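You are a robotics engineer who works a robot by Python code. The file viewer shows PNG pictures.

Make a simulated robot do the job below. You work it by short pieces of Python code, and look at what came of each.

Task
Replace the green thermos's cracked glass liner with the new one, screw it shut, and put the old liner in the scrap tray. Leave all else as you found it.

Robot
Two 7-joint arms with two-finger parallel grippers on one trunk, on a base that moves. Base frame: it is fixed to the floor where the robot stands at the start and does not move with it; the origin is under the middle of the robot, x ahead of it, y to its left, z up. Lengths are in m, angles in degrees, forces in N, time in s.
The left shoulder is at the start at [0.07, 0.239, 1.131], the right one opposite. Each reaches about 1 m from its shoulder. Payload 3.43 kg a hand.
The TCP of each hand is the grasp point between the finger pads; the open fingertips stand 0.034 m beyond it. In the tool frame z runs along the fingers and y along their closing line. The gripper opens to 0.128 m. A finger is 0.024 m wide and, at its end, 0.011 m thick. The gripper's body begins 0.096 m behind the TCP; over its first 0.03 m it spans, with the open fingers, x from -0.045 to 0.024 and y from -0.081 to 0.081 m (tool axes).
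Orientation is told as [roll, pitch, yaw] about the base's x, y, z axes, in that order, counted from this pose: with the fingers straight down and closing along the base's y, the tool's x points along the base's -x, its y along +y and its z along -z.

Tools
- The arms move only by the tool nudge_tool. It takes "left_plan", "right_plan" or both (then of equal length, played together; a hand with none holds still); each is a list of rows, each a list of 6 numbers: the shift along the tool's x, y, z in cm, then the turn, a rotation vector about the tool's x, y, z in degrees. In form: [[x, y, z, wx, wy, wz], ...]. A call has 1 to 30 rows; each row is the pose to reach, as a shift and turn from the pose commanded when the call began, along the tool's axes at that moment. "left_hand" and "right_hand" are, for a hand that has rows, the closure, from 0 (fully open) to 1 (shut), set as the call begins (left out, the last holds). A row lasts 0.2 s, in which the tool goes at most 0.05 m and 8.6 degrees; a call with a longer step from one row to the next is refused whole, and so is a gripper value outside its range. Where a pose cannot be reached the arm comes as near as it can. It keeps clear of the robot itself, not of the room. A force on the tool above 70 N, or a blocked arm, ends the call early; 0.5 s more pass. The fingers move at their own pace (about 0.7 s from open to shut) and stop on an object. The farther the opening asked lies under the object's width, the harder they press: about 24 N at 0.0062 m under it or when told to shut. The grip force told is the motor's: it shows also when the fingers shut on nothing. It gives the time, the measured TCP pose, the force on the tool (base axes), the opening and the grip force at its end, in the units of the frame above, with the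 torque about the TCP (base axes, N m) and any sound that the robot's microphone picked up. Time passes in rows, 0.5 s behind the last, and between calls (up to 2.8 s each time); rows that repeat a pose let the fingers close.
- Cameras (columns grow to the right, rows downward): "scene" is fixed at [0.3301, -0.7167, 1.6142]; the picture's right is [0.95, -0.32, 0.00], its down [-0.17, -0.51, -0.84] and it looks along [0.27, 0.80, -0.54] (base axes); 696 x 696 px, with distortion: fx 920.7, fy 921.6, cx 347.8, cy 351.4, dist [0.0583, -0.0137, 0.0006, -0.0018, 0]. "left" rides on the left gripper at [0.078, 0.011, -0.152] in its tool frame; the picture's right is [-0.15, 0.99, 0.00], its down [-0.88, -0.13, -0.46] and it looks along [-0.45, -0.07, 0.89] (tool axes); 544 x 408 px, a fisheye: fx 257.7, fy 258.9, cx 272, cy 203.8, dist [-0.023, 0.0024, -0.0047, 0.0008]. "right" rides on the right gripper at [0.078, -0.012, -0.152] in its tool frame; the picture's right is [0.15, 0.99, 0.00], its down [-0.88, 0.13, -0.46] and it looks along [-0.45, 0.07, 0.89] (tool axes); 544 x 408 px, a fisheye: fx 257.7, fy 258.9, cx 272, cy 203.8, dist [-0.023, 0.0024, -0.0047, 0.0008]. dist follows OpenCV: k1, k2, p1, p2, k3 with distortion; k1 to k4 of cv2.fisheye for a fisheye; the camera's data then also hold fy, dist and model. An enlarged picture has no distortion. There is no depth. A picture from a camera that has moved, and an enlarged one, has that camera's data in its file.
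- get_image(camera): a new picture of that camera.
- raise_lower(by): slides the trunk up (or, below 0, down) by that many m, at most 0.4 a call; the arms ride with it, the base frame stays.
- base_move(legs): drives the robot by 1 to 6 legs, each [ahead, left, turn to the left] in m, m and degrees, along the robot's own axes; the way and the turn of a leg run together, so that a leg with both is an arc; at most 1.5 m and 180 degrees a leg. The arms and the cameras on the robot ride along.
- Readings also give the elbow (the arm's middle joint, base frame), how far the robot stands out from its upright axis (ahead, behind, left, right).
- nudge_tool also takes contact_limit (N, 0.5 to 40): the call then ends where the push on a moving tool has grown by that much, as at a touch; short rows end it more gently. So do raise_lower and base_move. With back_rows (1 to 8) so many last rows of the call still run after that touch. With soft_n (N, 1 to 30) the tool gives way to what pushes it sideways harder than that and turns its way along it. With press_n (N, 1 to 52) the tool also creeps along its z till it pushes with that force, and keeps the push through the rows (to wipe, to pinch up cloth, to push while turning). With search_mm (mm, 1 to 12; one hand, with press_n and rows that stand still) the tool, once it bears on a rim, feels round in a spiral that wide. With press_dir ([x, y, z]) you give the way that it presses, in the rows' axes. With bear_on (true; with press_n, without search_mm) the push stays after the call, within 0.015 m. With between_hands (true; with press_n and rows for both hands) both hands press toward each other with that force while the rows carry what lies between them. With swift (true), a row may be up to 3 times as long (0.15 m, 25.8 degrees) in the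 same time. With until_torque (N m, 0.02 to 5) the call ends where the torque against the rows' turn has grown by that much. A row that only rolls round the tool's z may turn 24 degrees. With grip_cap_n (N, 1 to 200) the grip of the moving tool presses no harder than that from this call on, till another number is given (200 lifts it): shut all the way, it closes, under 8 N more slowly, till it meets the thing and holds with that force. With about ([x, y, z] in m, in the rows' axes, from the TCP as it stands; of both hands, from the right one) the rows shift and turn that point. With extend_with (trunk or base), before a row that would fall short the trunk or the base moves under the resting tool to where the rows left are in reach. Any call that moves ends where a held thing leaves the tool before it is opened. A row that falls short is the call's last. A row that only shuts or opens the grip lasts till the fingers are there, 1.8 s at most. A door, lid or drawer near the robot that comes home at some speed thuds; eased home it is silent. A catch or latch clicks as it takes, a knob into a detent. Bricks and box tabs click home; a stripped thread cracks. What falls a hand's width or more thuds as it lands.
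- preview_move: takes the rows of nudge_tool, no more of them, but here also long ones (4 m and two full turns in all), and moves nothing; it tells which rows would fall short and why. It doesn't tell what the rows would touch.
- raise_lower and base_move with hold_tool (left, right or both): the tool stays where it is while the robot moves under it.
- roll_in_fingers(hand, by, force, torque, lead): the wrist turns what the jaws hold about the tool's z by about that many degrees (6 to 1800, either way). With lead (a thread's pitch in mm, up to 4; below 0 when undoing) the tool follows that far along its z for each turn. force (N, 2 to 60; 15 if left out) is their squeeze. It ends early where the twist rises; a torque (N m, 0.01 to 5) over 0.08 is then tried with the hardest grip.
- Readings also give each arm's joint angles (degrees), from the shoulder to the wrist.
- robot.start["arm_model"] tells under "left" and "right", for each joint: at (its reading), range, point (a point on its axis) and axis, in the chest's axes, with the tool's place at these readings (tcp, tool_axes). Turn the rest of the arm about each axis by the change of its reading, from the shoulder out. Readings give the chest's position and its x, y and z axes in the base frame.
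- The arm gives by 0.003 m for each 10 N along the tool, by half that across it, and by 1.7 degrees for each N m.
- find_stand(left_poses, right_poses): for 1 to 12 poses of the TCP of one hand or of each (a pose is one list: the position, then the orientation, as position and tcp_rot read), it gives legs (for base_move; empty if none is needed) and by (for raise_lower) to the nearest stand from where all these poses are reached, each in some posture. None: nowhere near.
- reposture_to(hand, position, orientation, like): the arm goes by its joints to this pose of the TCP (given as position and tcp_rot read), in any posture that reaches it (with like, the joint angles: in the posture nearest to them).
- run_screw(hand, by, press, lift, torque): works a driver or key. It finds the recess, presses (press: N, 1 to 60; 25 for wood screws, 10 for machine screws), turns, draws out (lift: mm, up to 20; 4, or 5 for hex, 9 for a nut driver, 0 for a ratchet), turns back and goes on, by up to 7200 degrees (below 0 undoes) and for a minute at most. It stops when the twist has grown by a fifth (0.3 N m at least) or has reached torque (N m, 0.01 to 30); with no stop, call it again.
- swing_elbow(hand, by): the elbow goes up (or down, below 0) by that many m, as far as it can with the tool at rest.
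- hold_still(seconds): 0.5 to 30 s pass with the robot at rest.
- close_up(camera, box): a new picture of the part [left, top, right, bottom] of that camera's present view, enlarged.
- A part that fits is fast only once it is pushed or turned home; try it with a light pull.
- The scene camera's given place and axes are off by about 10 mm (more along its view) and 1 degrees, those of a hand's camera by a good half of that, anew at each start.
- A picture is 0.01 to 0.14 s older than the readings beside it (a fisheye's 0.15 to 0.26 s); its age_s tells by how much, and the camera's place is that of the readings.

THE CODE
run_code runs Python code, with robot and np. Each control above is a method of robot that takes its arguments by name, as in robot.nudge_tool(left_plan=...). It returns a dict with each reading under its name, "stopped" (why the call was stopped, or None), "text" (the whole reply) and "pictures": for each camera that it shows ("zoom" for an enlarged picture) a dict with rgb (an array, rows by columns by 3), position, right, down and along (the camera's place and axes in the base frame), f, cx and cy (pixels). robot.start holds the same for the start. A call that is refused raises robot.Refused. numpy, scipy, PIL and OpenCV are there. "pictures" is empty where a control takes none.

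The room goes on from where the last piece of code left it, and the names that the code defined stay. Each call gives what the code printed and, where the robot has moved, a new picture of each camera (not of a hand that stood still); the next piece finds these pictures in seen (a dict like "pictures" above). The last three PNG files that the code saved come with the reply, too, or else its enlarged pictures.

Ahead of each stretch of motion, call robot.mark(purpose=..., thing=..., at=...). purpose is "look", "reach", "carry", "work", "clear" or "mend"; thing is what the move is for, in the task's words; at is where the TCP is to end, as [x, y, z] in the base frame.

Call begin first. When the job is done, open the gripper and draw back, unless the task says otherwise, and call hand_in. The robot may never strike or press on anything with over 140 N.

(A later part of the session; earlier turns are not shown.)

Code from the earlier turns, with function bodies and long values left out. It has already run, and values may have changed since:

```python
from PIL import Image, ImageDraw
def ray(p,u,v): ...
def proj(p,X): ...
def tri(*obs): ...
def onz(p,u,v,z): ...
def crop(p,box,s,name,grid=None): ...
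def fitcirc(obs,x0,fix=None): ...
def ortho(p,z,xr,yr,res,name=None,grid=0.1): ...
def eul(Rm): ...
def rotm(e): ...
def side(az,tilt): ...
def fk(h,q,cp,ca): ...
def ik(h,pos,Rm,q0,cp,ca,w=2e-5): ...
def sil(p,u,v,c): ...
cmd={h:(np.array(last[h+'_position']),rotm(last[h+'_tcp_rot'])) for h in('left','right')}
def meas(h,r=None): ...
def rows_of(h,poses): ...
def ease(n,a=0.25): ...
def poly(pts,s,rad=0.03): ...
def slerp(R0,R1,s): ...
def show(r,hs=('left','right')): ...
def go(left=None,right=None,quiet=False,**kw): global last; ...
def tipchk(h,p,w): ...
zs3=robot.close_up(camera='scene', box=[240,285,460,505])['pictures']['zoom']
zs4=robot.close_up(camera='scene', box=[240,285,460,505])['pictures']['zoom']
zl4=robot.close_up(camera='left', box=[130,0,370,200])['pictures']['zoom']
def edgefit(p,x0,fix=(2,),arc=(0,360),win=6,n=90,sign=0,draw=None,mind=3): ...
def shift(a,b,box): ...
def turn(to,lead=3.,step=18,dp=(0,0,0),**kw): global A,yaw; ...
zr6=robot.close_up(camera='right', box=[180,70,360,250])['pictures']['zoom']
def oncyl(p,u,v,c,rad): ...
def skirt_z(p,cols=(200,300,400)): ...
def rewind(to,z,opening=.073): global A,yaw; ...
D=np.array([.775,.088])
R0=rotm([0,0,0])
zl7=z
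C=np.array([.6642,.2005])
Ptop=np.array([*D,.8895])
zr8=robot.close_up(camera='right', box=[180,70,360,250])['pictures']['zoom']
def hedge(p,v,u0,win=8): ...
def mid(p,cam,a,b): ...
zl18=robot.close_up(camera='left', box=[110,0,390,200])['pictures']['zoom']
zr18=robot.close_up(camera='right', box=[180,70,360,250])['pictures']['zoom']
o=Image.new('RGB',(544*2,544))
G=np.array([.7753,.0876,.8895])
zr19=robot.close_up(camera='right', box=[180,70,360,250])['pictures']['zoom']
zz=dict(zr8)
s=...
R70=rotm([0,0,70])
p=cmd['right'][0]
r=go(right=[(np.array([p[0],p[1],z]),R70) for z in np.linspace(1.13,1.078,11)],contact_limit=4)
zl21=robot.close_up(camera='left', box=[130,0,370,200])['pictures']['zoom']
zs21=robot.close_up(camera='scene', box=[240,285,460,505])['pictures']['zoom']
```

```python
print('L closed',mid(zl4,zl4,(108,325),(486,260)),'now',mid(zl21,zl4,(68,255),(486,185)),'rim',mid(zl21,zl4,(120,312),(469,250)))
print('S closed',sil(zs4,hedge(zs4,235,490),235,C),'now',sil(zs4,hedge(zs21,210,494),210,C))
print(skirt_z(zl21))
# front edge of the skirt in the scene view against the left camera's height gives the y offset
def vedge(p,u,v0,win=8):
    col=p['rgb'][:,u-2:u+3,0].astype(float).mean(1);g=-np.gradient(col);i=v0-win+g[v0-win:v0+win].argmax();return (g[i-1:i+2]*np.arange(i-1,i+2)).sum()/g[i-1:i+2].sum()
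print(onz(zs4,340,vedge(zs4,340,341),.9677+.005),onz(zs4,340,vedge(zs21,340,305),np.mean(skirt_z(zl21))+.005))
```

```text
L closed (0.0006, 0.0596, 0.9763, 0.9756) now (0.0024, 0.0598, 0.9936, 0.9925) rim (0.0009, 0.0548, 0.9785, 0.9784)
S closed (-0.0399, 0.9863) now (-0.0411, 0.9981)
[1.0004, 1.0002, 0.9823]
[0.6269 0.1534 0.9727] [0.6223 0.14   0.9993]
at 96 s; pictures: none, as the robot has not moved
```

```python
p=cmd['right'][0]+[-.0015,-.0005,0]
r=go(right=[(p-[0,0,d],R70) for d in np.arange(.001,.0131,.0015)],contact_limit=4)
zl22=robot.close_up(camera='left', box=[130,0,370,200])['pictures']['zoom'];print(skirt_z(zl22))
```

```text
t 98.4 stopped stopped in row 9 (right hand): the force on the tool changed by as much as was asked; the commanded pose now lies on the row's line, as far along as the tool got
  left [0.6606, 0.216, 0.886] [1.3, 78.0, 101.2] F [0.2, -0.8, 0.0] T [0.12, 0.0, 0.02] w 0.1116 24.0 q [22.7, 56.1, -47.6, 108.8, 133.3, -38.3, 93.9]
  right [0.6639, 0.2012, 1.0685] [-0.2, -0.1, 69.6] F [-0.8, -0.7, 1.0] T [-0.01, -0.05, -0.03] w 0.0574 23.9 q [101.1, -0.9, -91.0, 93.6, -79.4, 88.1, -155.3]
  > right joints allow a turn about the tool's z of: [350.0, -10.0]
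  > stopped in row 9 (right hand): the force on the tool changed by as much as was asked; the commanded pose now lies on the row's line, as far along as the tool got
[0.9756, 0.9755, 0.9755]
at 98 s; pictures: scene, right, 135_zoom.png
```

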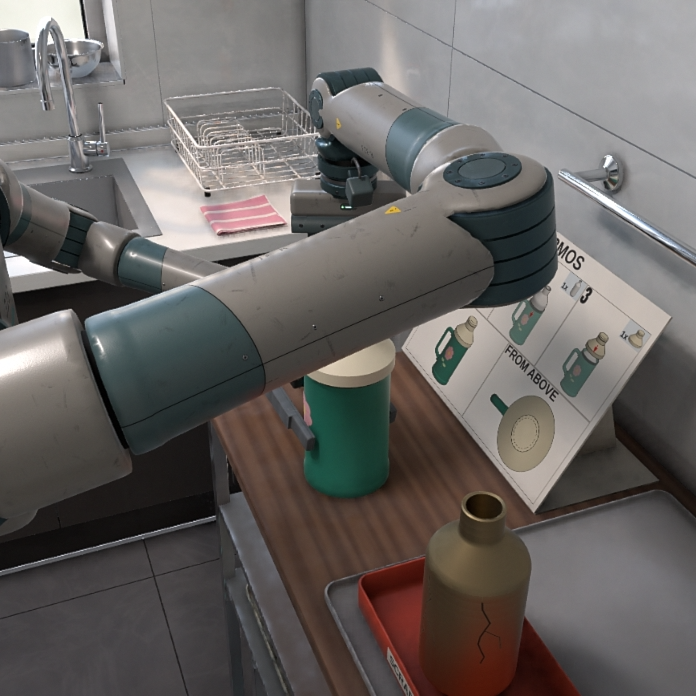

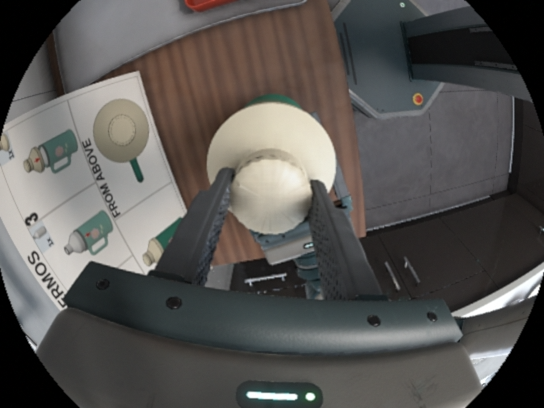

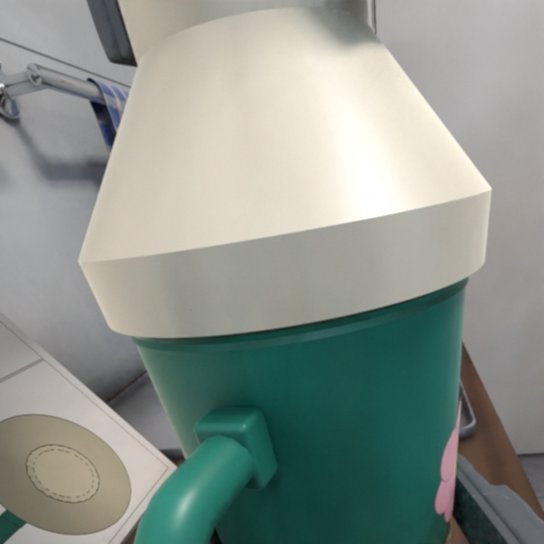

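```python
robot.mark(purpose='work',thing='green thermos',at=[.6645,.2008,1.06])
A=np.array([.6642,.2012,1.068]);yaw=70.;cmd['right']=(A.copy(),R70)
r=turn(-200,lead=0,step=16,press_n=4,until_torque=.35)
z=robot.close_up(camera='left', box=[130,0,370,200])['pictures']['zoom'];print(skirt_z(z),shift(zl4,z,[170,395,300,520]))
```

```text
t 102.7 stopped None
  left [0.6607, 0.2163, 0.8861] [2.0, 78.1, 101.9] F [2.3, 2.3, -0.2] T [0.13, 0.01, 0.05] w 0.1116 23.5 q [22.8, 56.0, -47.6, 108.7, 133.3, -38.4, 94.1]
  right [0.6641, 0.2003, 1.0652] [0.1, 0.1, 159.7] F [-2.2, -1.8, 3.5] T [-0.04, 0.07, 0.03] w 0.0574 24.3 q [118.6, -4.6, -112.1, 93.5, -60.5, 66.7, 106.6]
  > right joints allow a turn about the tool's z of: [80.0, -280.0]
[0.9726, 0.9725, 0.9725] (array([0.6084, 0.6933]), 0.9966977974188765)
at 103 s; pictures: scene, right, 138_zoom.png
```

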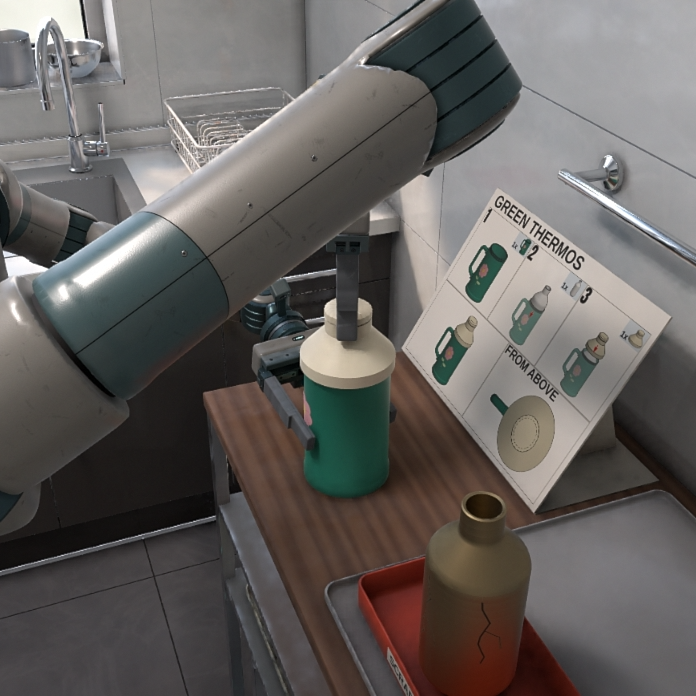

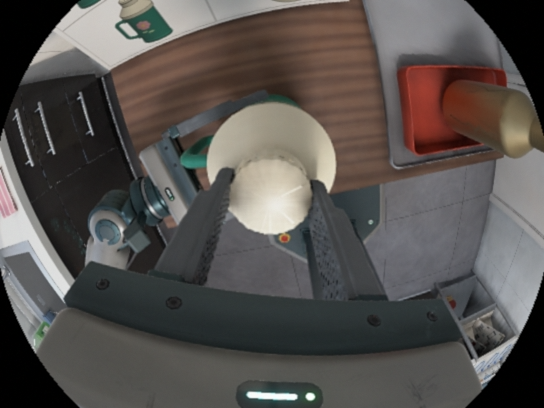

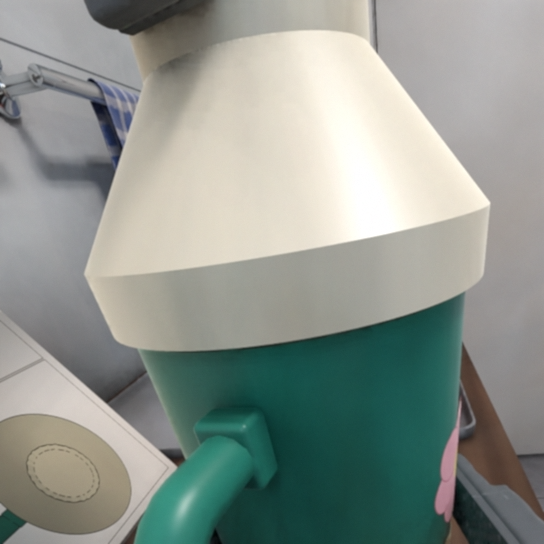

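```python
A=np.array([.6642,.2012,1.0642]);yaw=-200.;cmd['right']=(A.copy(),rotm([0,0,yaw]))
r=rewind(70,1.0655)
r=turn(-200,lead=4,step=16,dp=(-.0003,-.0003,0),until_torque=.35)
z=robot.close_up(camera='left', box=[130,0,370,200])['pictures']['zoom'];print(skirt_z(z),shift(zl4,z,[170,395,300,520]))
if not r['stopped']:
    r=rewind(70,A[2])
    z=robot.close_up(camera='left', box=[130,0,370,200])['pictures']['zoom'];print(skirt_z(z),shift(zl4,z,[170,395,300,520]))
```

```text
t 108.6 stopped None
  left [0.6606, 0.216, 0.886] [1.6, 78.0, 101.8] F [0.8, -0.6, 1.2] T [0.13, 0.08, 0.08] w 0.1116 24.7 q [22.7, 56.0, -47.6, 108.7, 133.3, -38.3, 93.9]
  right [0.6637, 0.2006, 1.066] [-0.1, 0.1, 69.8] F [-2.7, -0.6, 0.4] T [-0.06, 0.02, -0.06] w 0.0574 23.9 q [98.8, -1.0, -88.6, 93.4, -81.4, 90.8, -155.2]
  > left_mean force: [0.27, -0.07, 0.12]
  > right_mean force: [-0.74, 0.28, 0.12]
  > right joints allow a turn about the tool's z of: [350.0, -10.0]
t 112.8 stopped None
  left [0.6607, 0.2162, 0.8861] [1.7, 78.0, 101.8] F [2.3, 0.9, 0.4] T [0.05, 0.01, 0.08] w 0.1116 24.2 q [22.8, 56.1, -47.7, 108.7, 133.3, -38.3, 94.1]
  right [0.6635, 0.2009, 1.0637] [-0.1, 0.0, 159.8] F [-3.1, 0.8, 1.3] T [0.17, 0.1, 0.05] w 0.0574 24.3 q [117.7, -4.2, -111.3, 93.9, -61.8, 67.2, 107.3]
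  > right joints allow a turn about the tool's z of: [80.0, -280.0]
[0.9696, 0.9696, 0.9696] (array([0.5967, 0.4799]), 0.996988120438503)
t 117.9 stopped None
  left [0.6603, 0.216, 0.886] [1.1, 78.0, 100.9] F [-1.0, 0.0, -0.8] T [0.27, -0.02, 0.03] w 0.1116 24.2 q [22.7, 56.1, -47.6, 108.8, 133.3, -38.4, 93.9]
  right [0.6646, 0.201, 1.0643] [0.2, 0.1, 69.7] F [0.4, 0.4, -0.3] T [-0.13, -0.12, -0.04] w 0.0572 23.8 q [98.2, -0.8, -88.4, 93.7, -81.8, 90.8, -155.1]
  > left_mean force: [-0.52, 0.18, -0.04]
  > right_mean force: [0.99, -0.15, 0.19]
  > right joints allow a turn about the tool's z of: [350.0, -10.0]
[0.9697, 0.9696, 0.9697] (array([0.1946, 0.4846]), 0.9970578761454992)
at 118 s; pictures: scene, right, 143_zoom.png, 146_zoom.png
```

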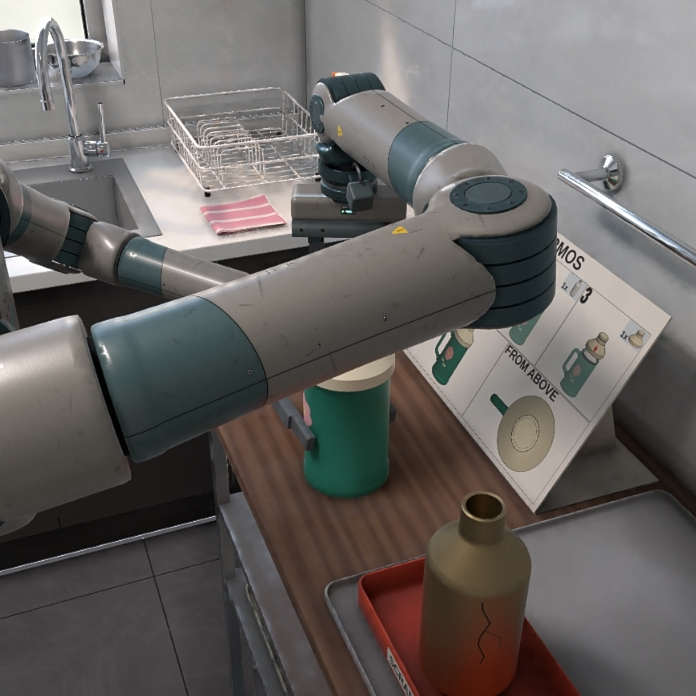

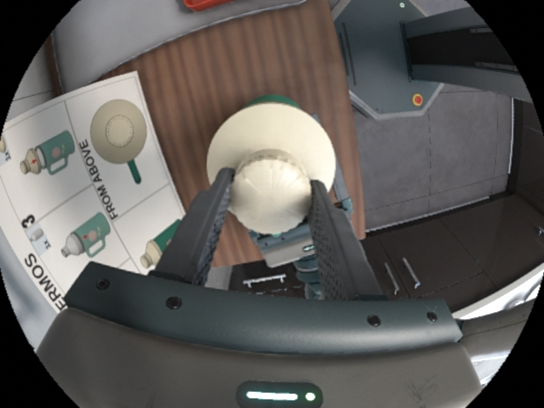

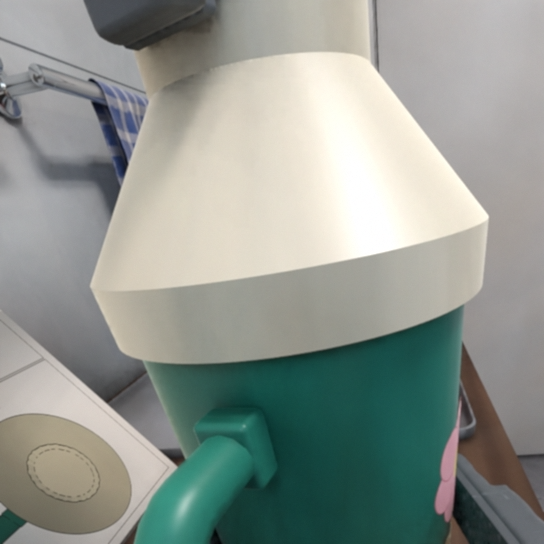

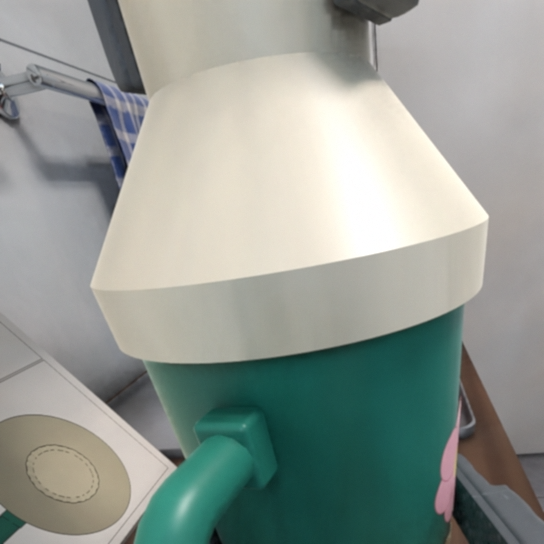

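```python
r=turn(-65,lead=4,step=16,until_torque=.35)
if not r['stopped']:
    r=turn(-107,lead=4,step=3,until_torque=.5)
z=robot.close_up(camera='left', box=[130,0,370,200])['pictures']['zoom'];print(skirt_z(z),shift(zl4,z,[170,395,300,520]))
zr23=robot.close_up(camera='right', box=[180,70,360,250])['pictures']['zoom']
```

```text
t 120.7 stopped None
  left [0.6603, 0.2163, 0.8861] [1.2, 78.0, 101.3] F [0.3, 1.6, -1.4] T [0.08, -0.02, -0.03] w 0.1116 23.9 q [22.7, 56.1, -47.5, 108.7, 133.4, -38.5, 93.8]
  right [0.6628, 0.2005, 1.0615] [-0.1, -0.1, -65.1] F [0.0, -2.3, -1.4] T [-0.07, -0.01, 0.02] w 0.0572 23.7 q [105.1, -1.2, -96.7, 93.8, -75.5, 82.3, -21.6]
  > right joints allow a turn about the tool's z of: [220.0, -150.0]
t 124.5 stopped None
  left [0.6597, 0.2172, 0.8856] [1.6, 78.0, 101.1] F [0.4, 3.6, 0.5] T [-0.23, -0.19, -0.41] w 0.1116 24.4 q [22.9, 55.9, -47.6, 108.3, 133.5, -39.3, 93.6]
  right [0.6624, 0.2004, 1.061] [0.0, -0.1, -106.3] F [-0.5, -1.6, 0.6] T [0.1, 0.05, 0.4] w 0.0572 24.4 q [108.1, -1.6, -100.3, 93.9, -72.5, 78.5, 18.4]
  > right joints allow a turn about the tool's z of: [180.0, -190.0]
[0.9677, 0.9677, 0.9677] (array([-0.2942,  1.2903]), 0.993113676443472)
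at 125 s; pictures: scene, right, 150_zoom.png, 151_zoom.png
```

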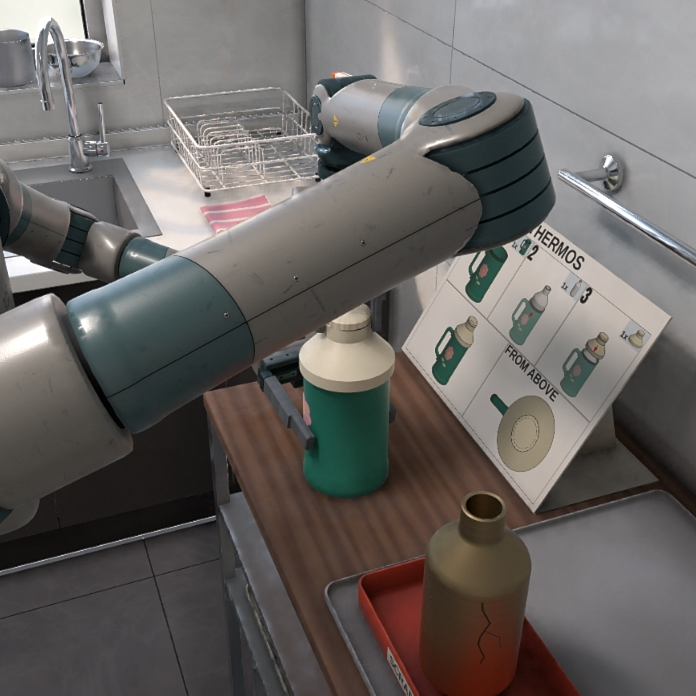

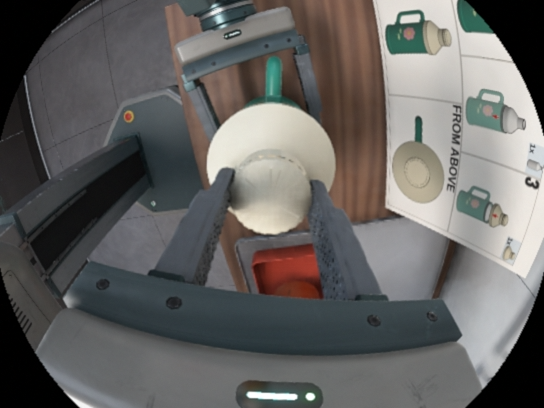

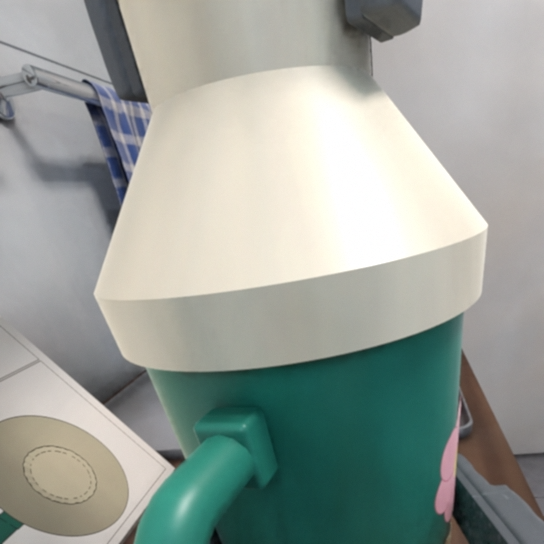

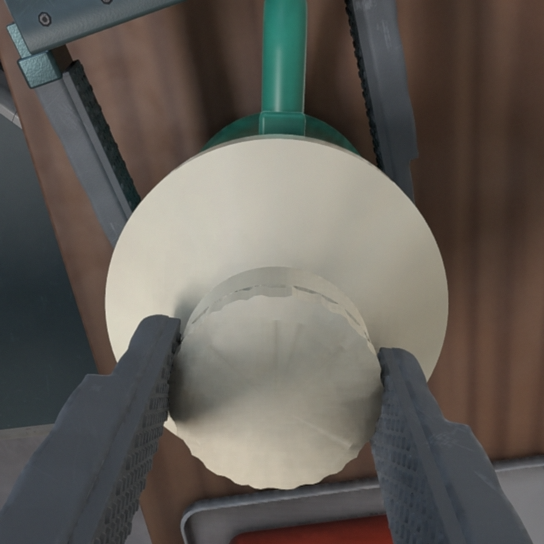

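```python
r=turn(-114,lead=4,step=1.5,until_torque=.25)
z=robot.close_up(camera='left', box=[130,0,370,200])['pictures']['zoom'];print(skirt_z(z),shift(zl4,z,[170,395,300,520]))
zr24=robot.close_up(camera='right', box=[180,70,360,250])['pictures']['zoom']
```

```text
t 126.2 stopped stopped in row 6 (right hand): the torque grew by the amount asked; the commanded pose is now the measured one
  left [0.6598, 0.217, 0.8855] [1.4, 78.0, 100.6] F [1.1, -1.8, 0.4] T [0.03, -0.12, 0.15] w 0.1116 23.2 q [23.0, 55.9, -47.6, 108.3, 133.4, -39.4, 93.7]
  right [0.6628, 0.2001, 1.0608] [0.0, 0.0, -111.9] F [-0.7, 1.3, -0.3] T [0.01, -0.03, -0.17] w 0.0572 23.8 q [108.4, -1.5, -100.7, 94.1, -72.2, 77.9, 24.0]
  > right joints allow a turn about the tool's z of: [170.0, -190.0]
  > stopped in row 6 (right hand): the torque grew by the amount asked; the commanded pose is now the measured one
[0.9677, 0.9677, 0.9677] (array([-0.6131,  1.4331]), 0.9848129755232522)
at 126 s; pictures: scene, right, 154_zoom.png, 155_zoom.png
```

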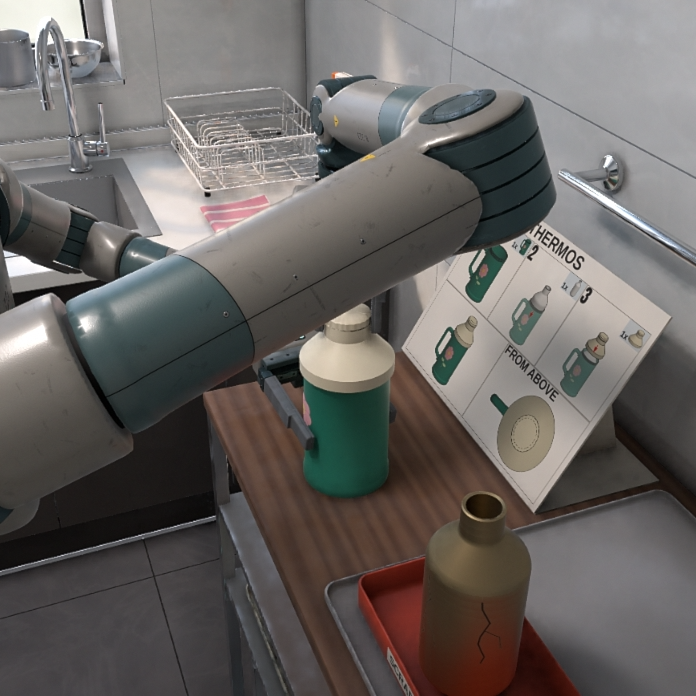

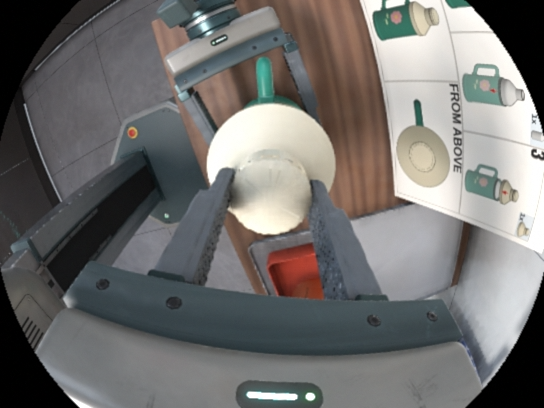

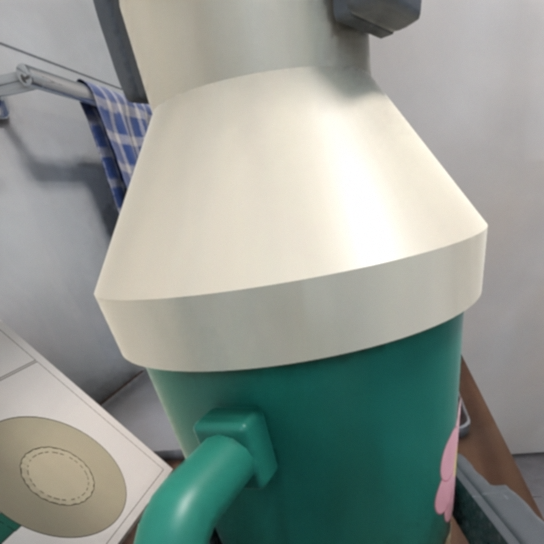

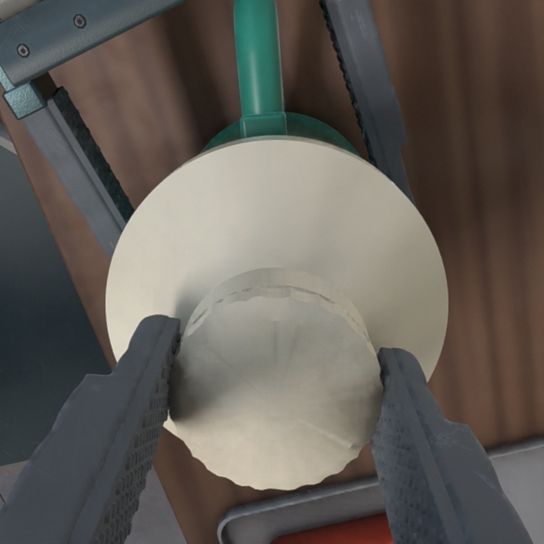

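```python
p,Rr=cmd['right']
r=go(right=[(p+[0,0,.0014],Rr)]*2)
z=robot.close_up(camera='left', box=[130,0,370,200])['pictures']['zoom'];sz=skirt_z(z);print(sz)
if np.mean(sz)<.9682:
    robot.mark(purpose='clear',thing='green thermos',at=[.66,.19,1.19])
    r=go(right=[cmd['right']],right_hand=.3,quiet=True)
    r=go(left=[cmd['left']],left_hand=0)
    if r['left_grip_width']>.125:
        s=ease(9,.35);pl,Rl=cmd['left']
        r=go(left=[(q,Rl) for q in poly([pl,pl-Rl[:,2]*.16],s)],right=[(q,Rr) for q in poly([cmd['right'][0],[.66,.19,1.19]],s)],right_hand=0)
zs25=robot.close_up(camera='scene', box=[240,285,460,505])['pictures']['zoom']
o=Image.new('RGB',(696*2,696));o.paste(Image.fromarray(zs3['rgb']),(0,0));o.paste(Image.fromarray(zs25['rgb']),(696,0));o.save('a.png')
print(shift(zs3,zs25,[180,230,500,350]),shift(zs3,zs25,[190,560,480,690]))
```

```text
t 127.2 stopped None
  left [0.6598, 0.2172, 0.8855] [1.5, 78.0, 100.8] F [-0.9, -2.6, 0.2] T [0.14, -0.15, 0.13] w 0.1116 24.0 q [22.9, 55.9, -47.6, 108.3, 133.5, -39.4, 93.7]
  right [0.6628, 0.2004, 1.0608] [0.0, 0.0, -111.9] F [0.3, 0.8, -0.7] T [0.0, -0.1, -0.2] w 0.0572 24.2 q [108.4, -1.5, -100.7, 94.1, -72.2, 77.9, 24.1]
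  > right joints allow a turn about the tool's z of: [170.0, -190.0]
[0.9677, 0.9677, 0.9677]
t 129.0 stopped None
  left [0.661, 0.2179, 0.8859] [1.3, 78.0, 100.3] F [-0.9, 0.1, -0.3] T [0.01, -0.01, 0.0] w 0.1281 0.1 q [23.1, 55.8, -47.6, 107.9, 133.6, -40.0, 93.5]
  right [0.6639, 0.2002, 1.0618] [0.0, -0.1, -111.9] F [-0.5, 0.7, -0.2] T [0.01, 0.01, 0.02] w 0.0893 0.1 q [108.4, -1.5, -100.6, 93.8, -72.1, 78.1, 23.8]
  > left_mean force: [0.1, 0.07, -0.22]
  > right_mean force: [-0.19, 0.23, -0.2]
  > left joints allow a turn about the tool's z of: [280.0, -100.0]
t 131.3 stopped None
  left [0.6367, 0.3719, 0.9197] [1.4, 78.0, 100.4] F [-0.5, -0.3, -0.7] T [0.0, 0.01, 0.0] w 0.1281 0.0 q [9.4, 68.9, -30.1, 101.9, 149.2, -57.1, 81.2]
  right [0.6615, 0.1904, 1.1903] [-0.1, -0.1, -111.9] F [0.7, 0.1, -0.3] T [0.0, -0.02, 0.0] w 0.1282 0.0 q [117.0, 0.4, -92.5, 88.9, -63.0, 88.3, 19.6]
  > left joints allow a turn about the tool's z of: [280.0, -100.0]
  > right joints allow a turn about the tool's z of: [190.0, -190.0]
(array([-1.9348, -0.8926]), 0.9979502700485482) (array([-1.7765, -1.1013]), 0.9961010639416197)
at 131 s; pictures: scene, right, left, a.png
```

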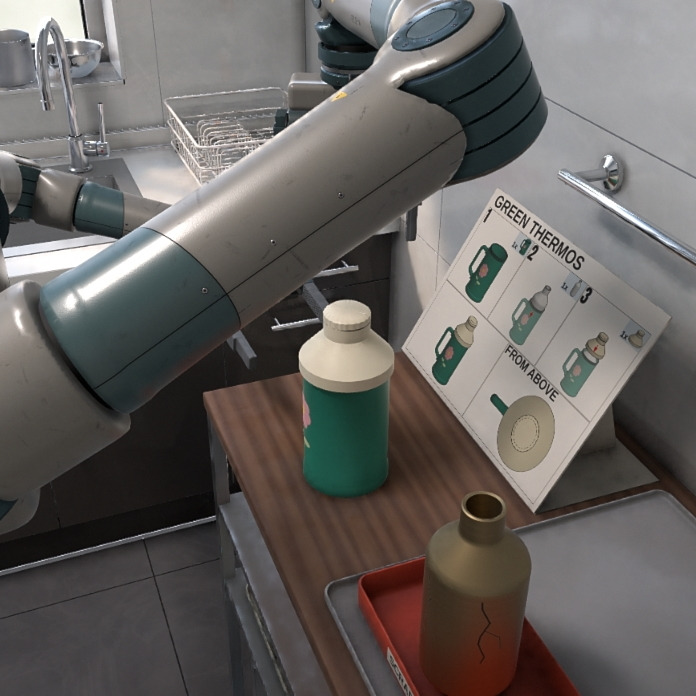

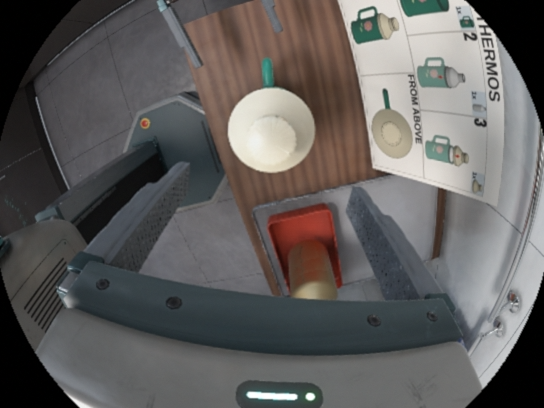

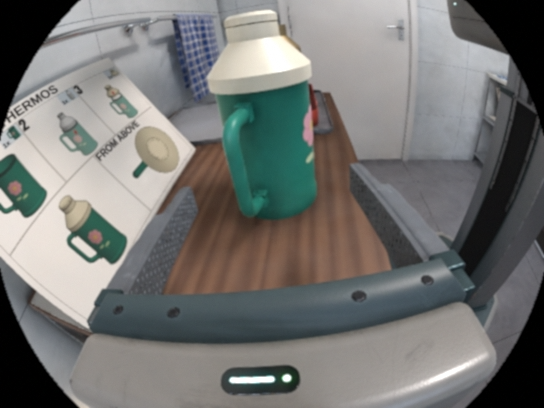

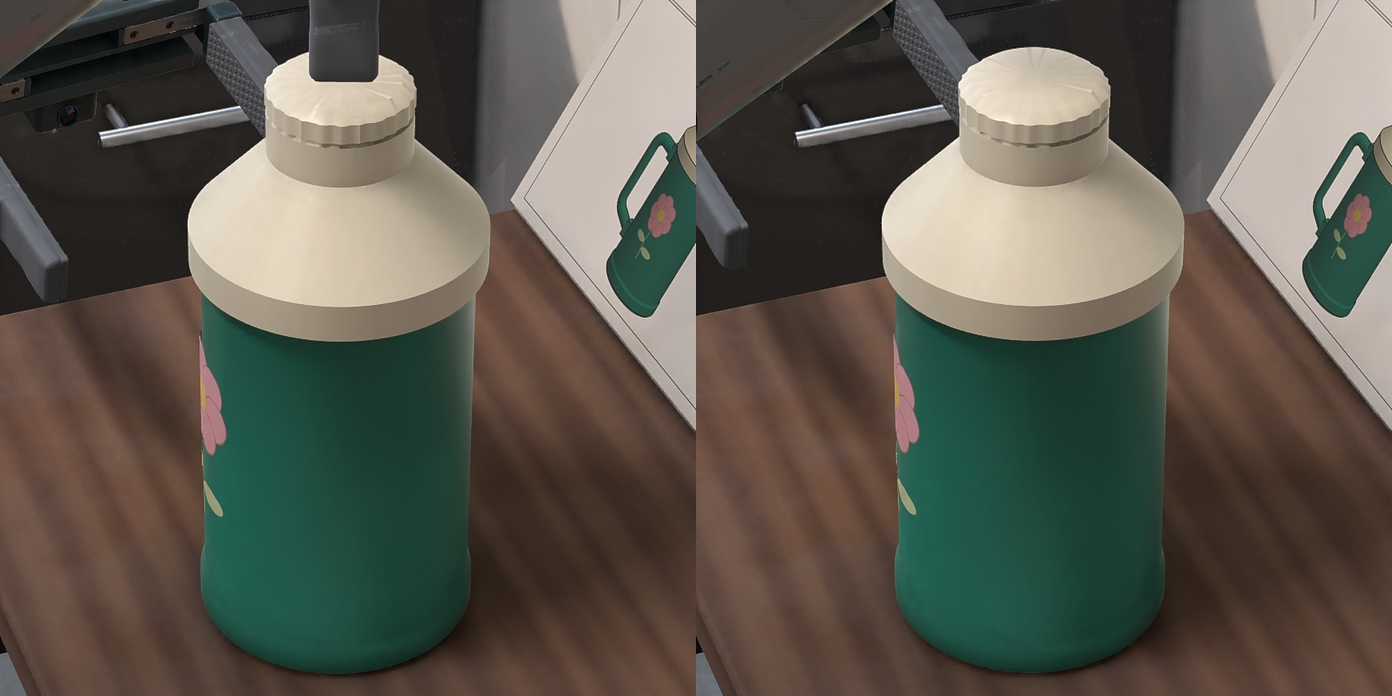

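Request:
hand_in()

```text
Handed in.
```

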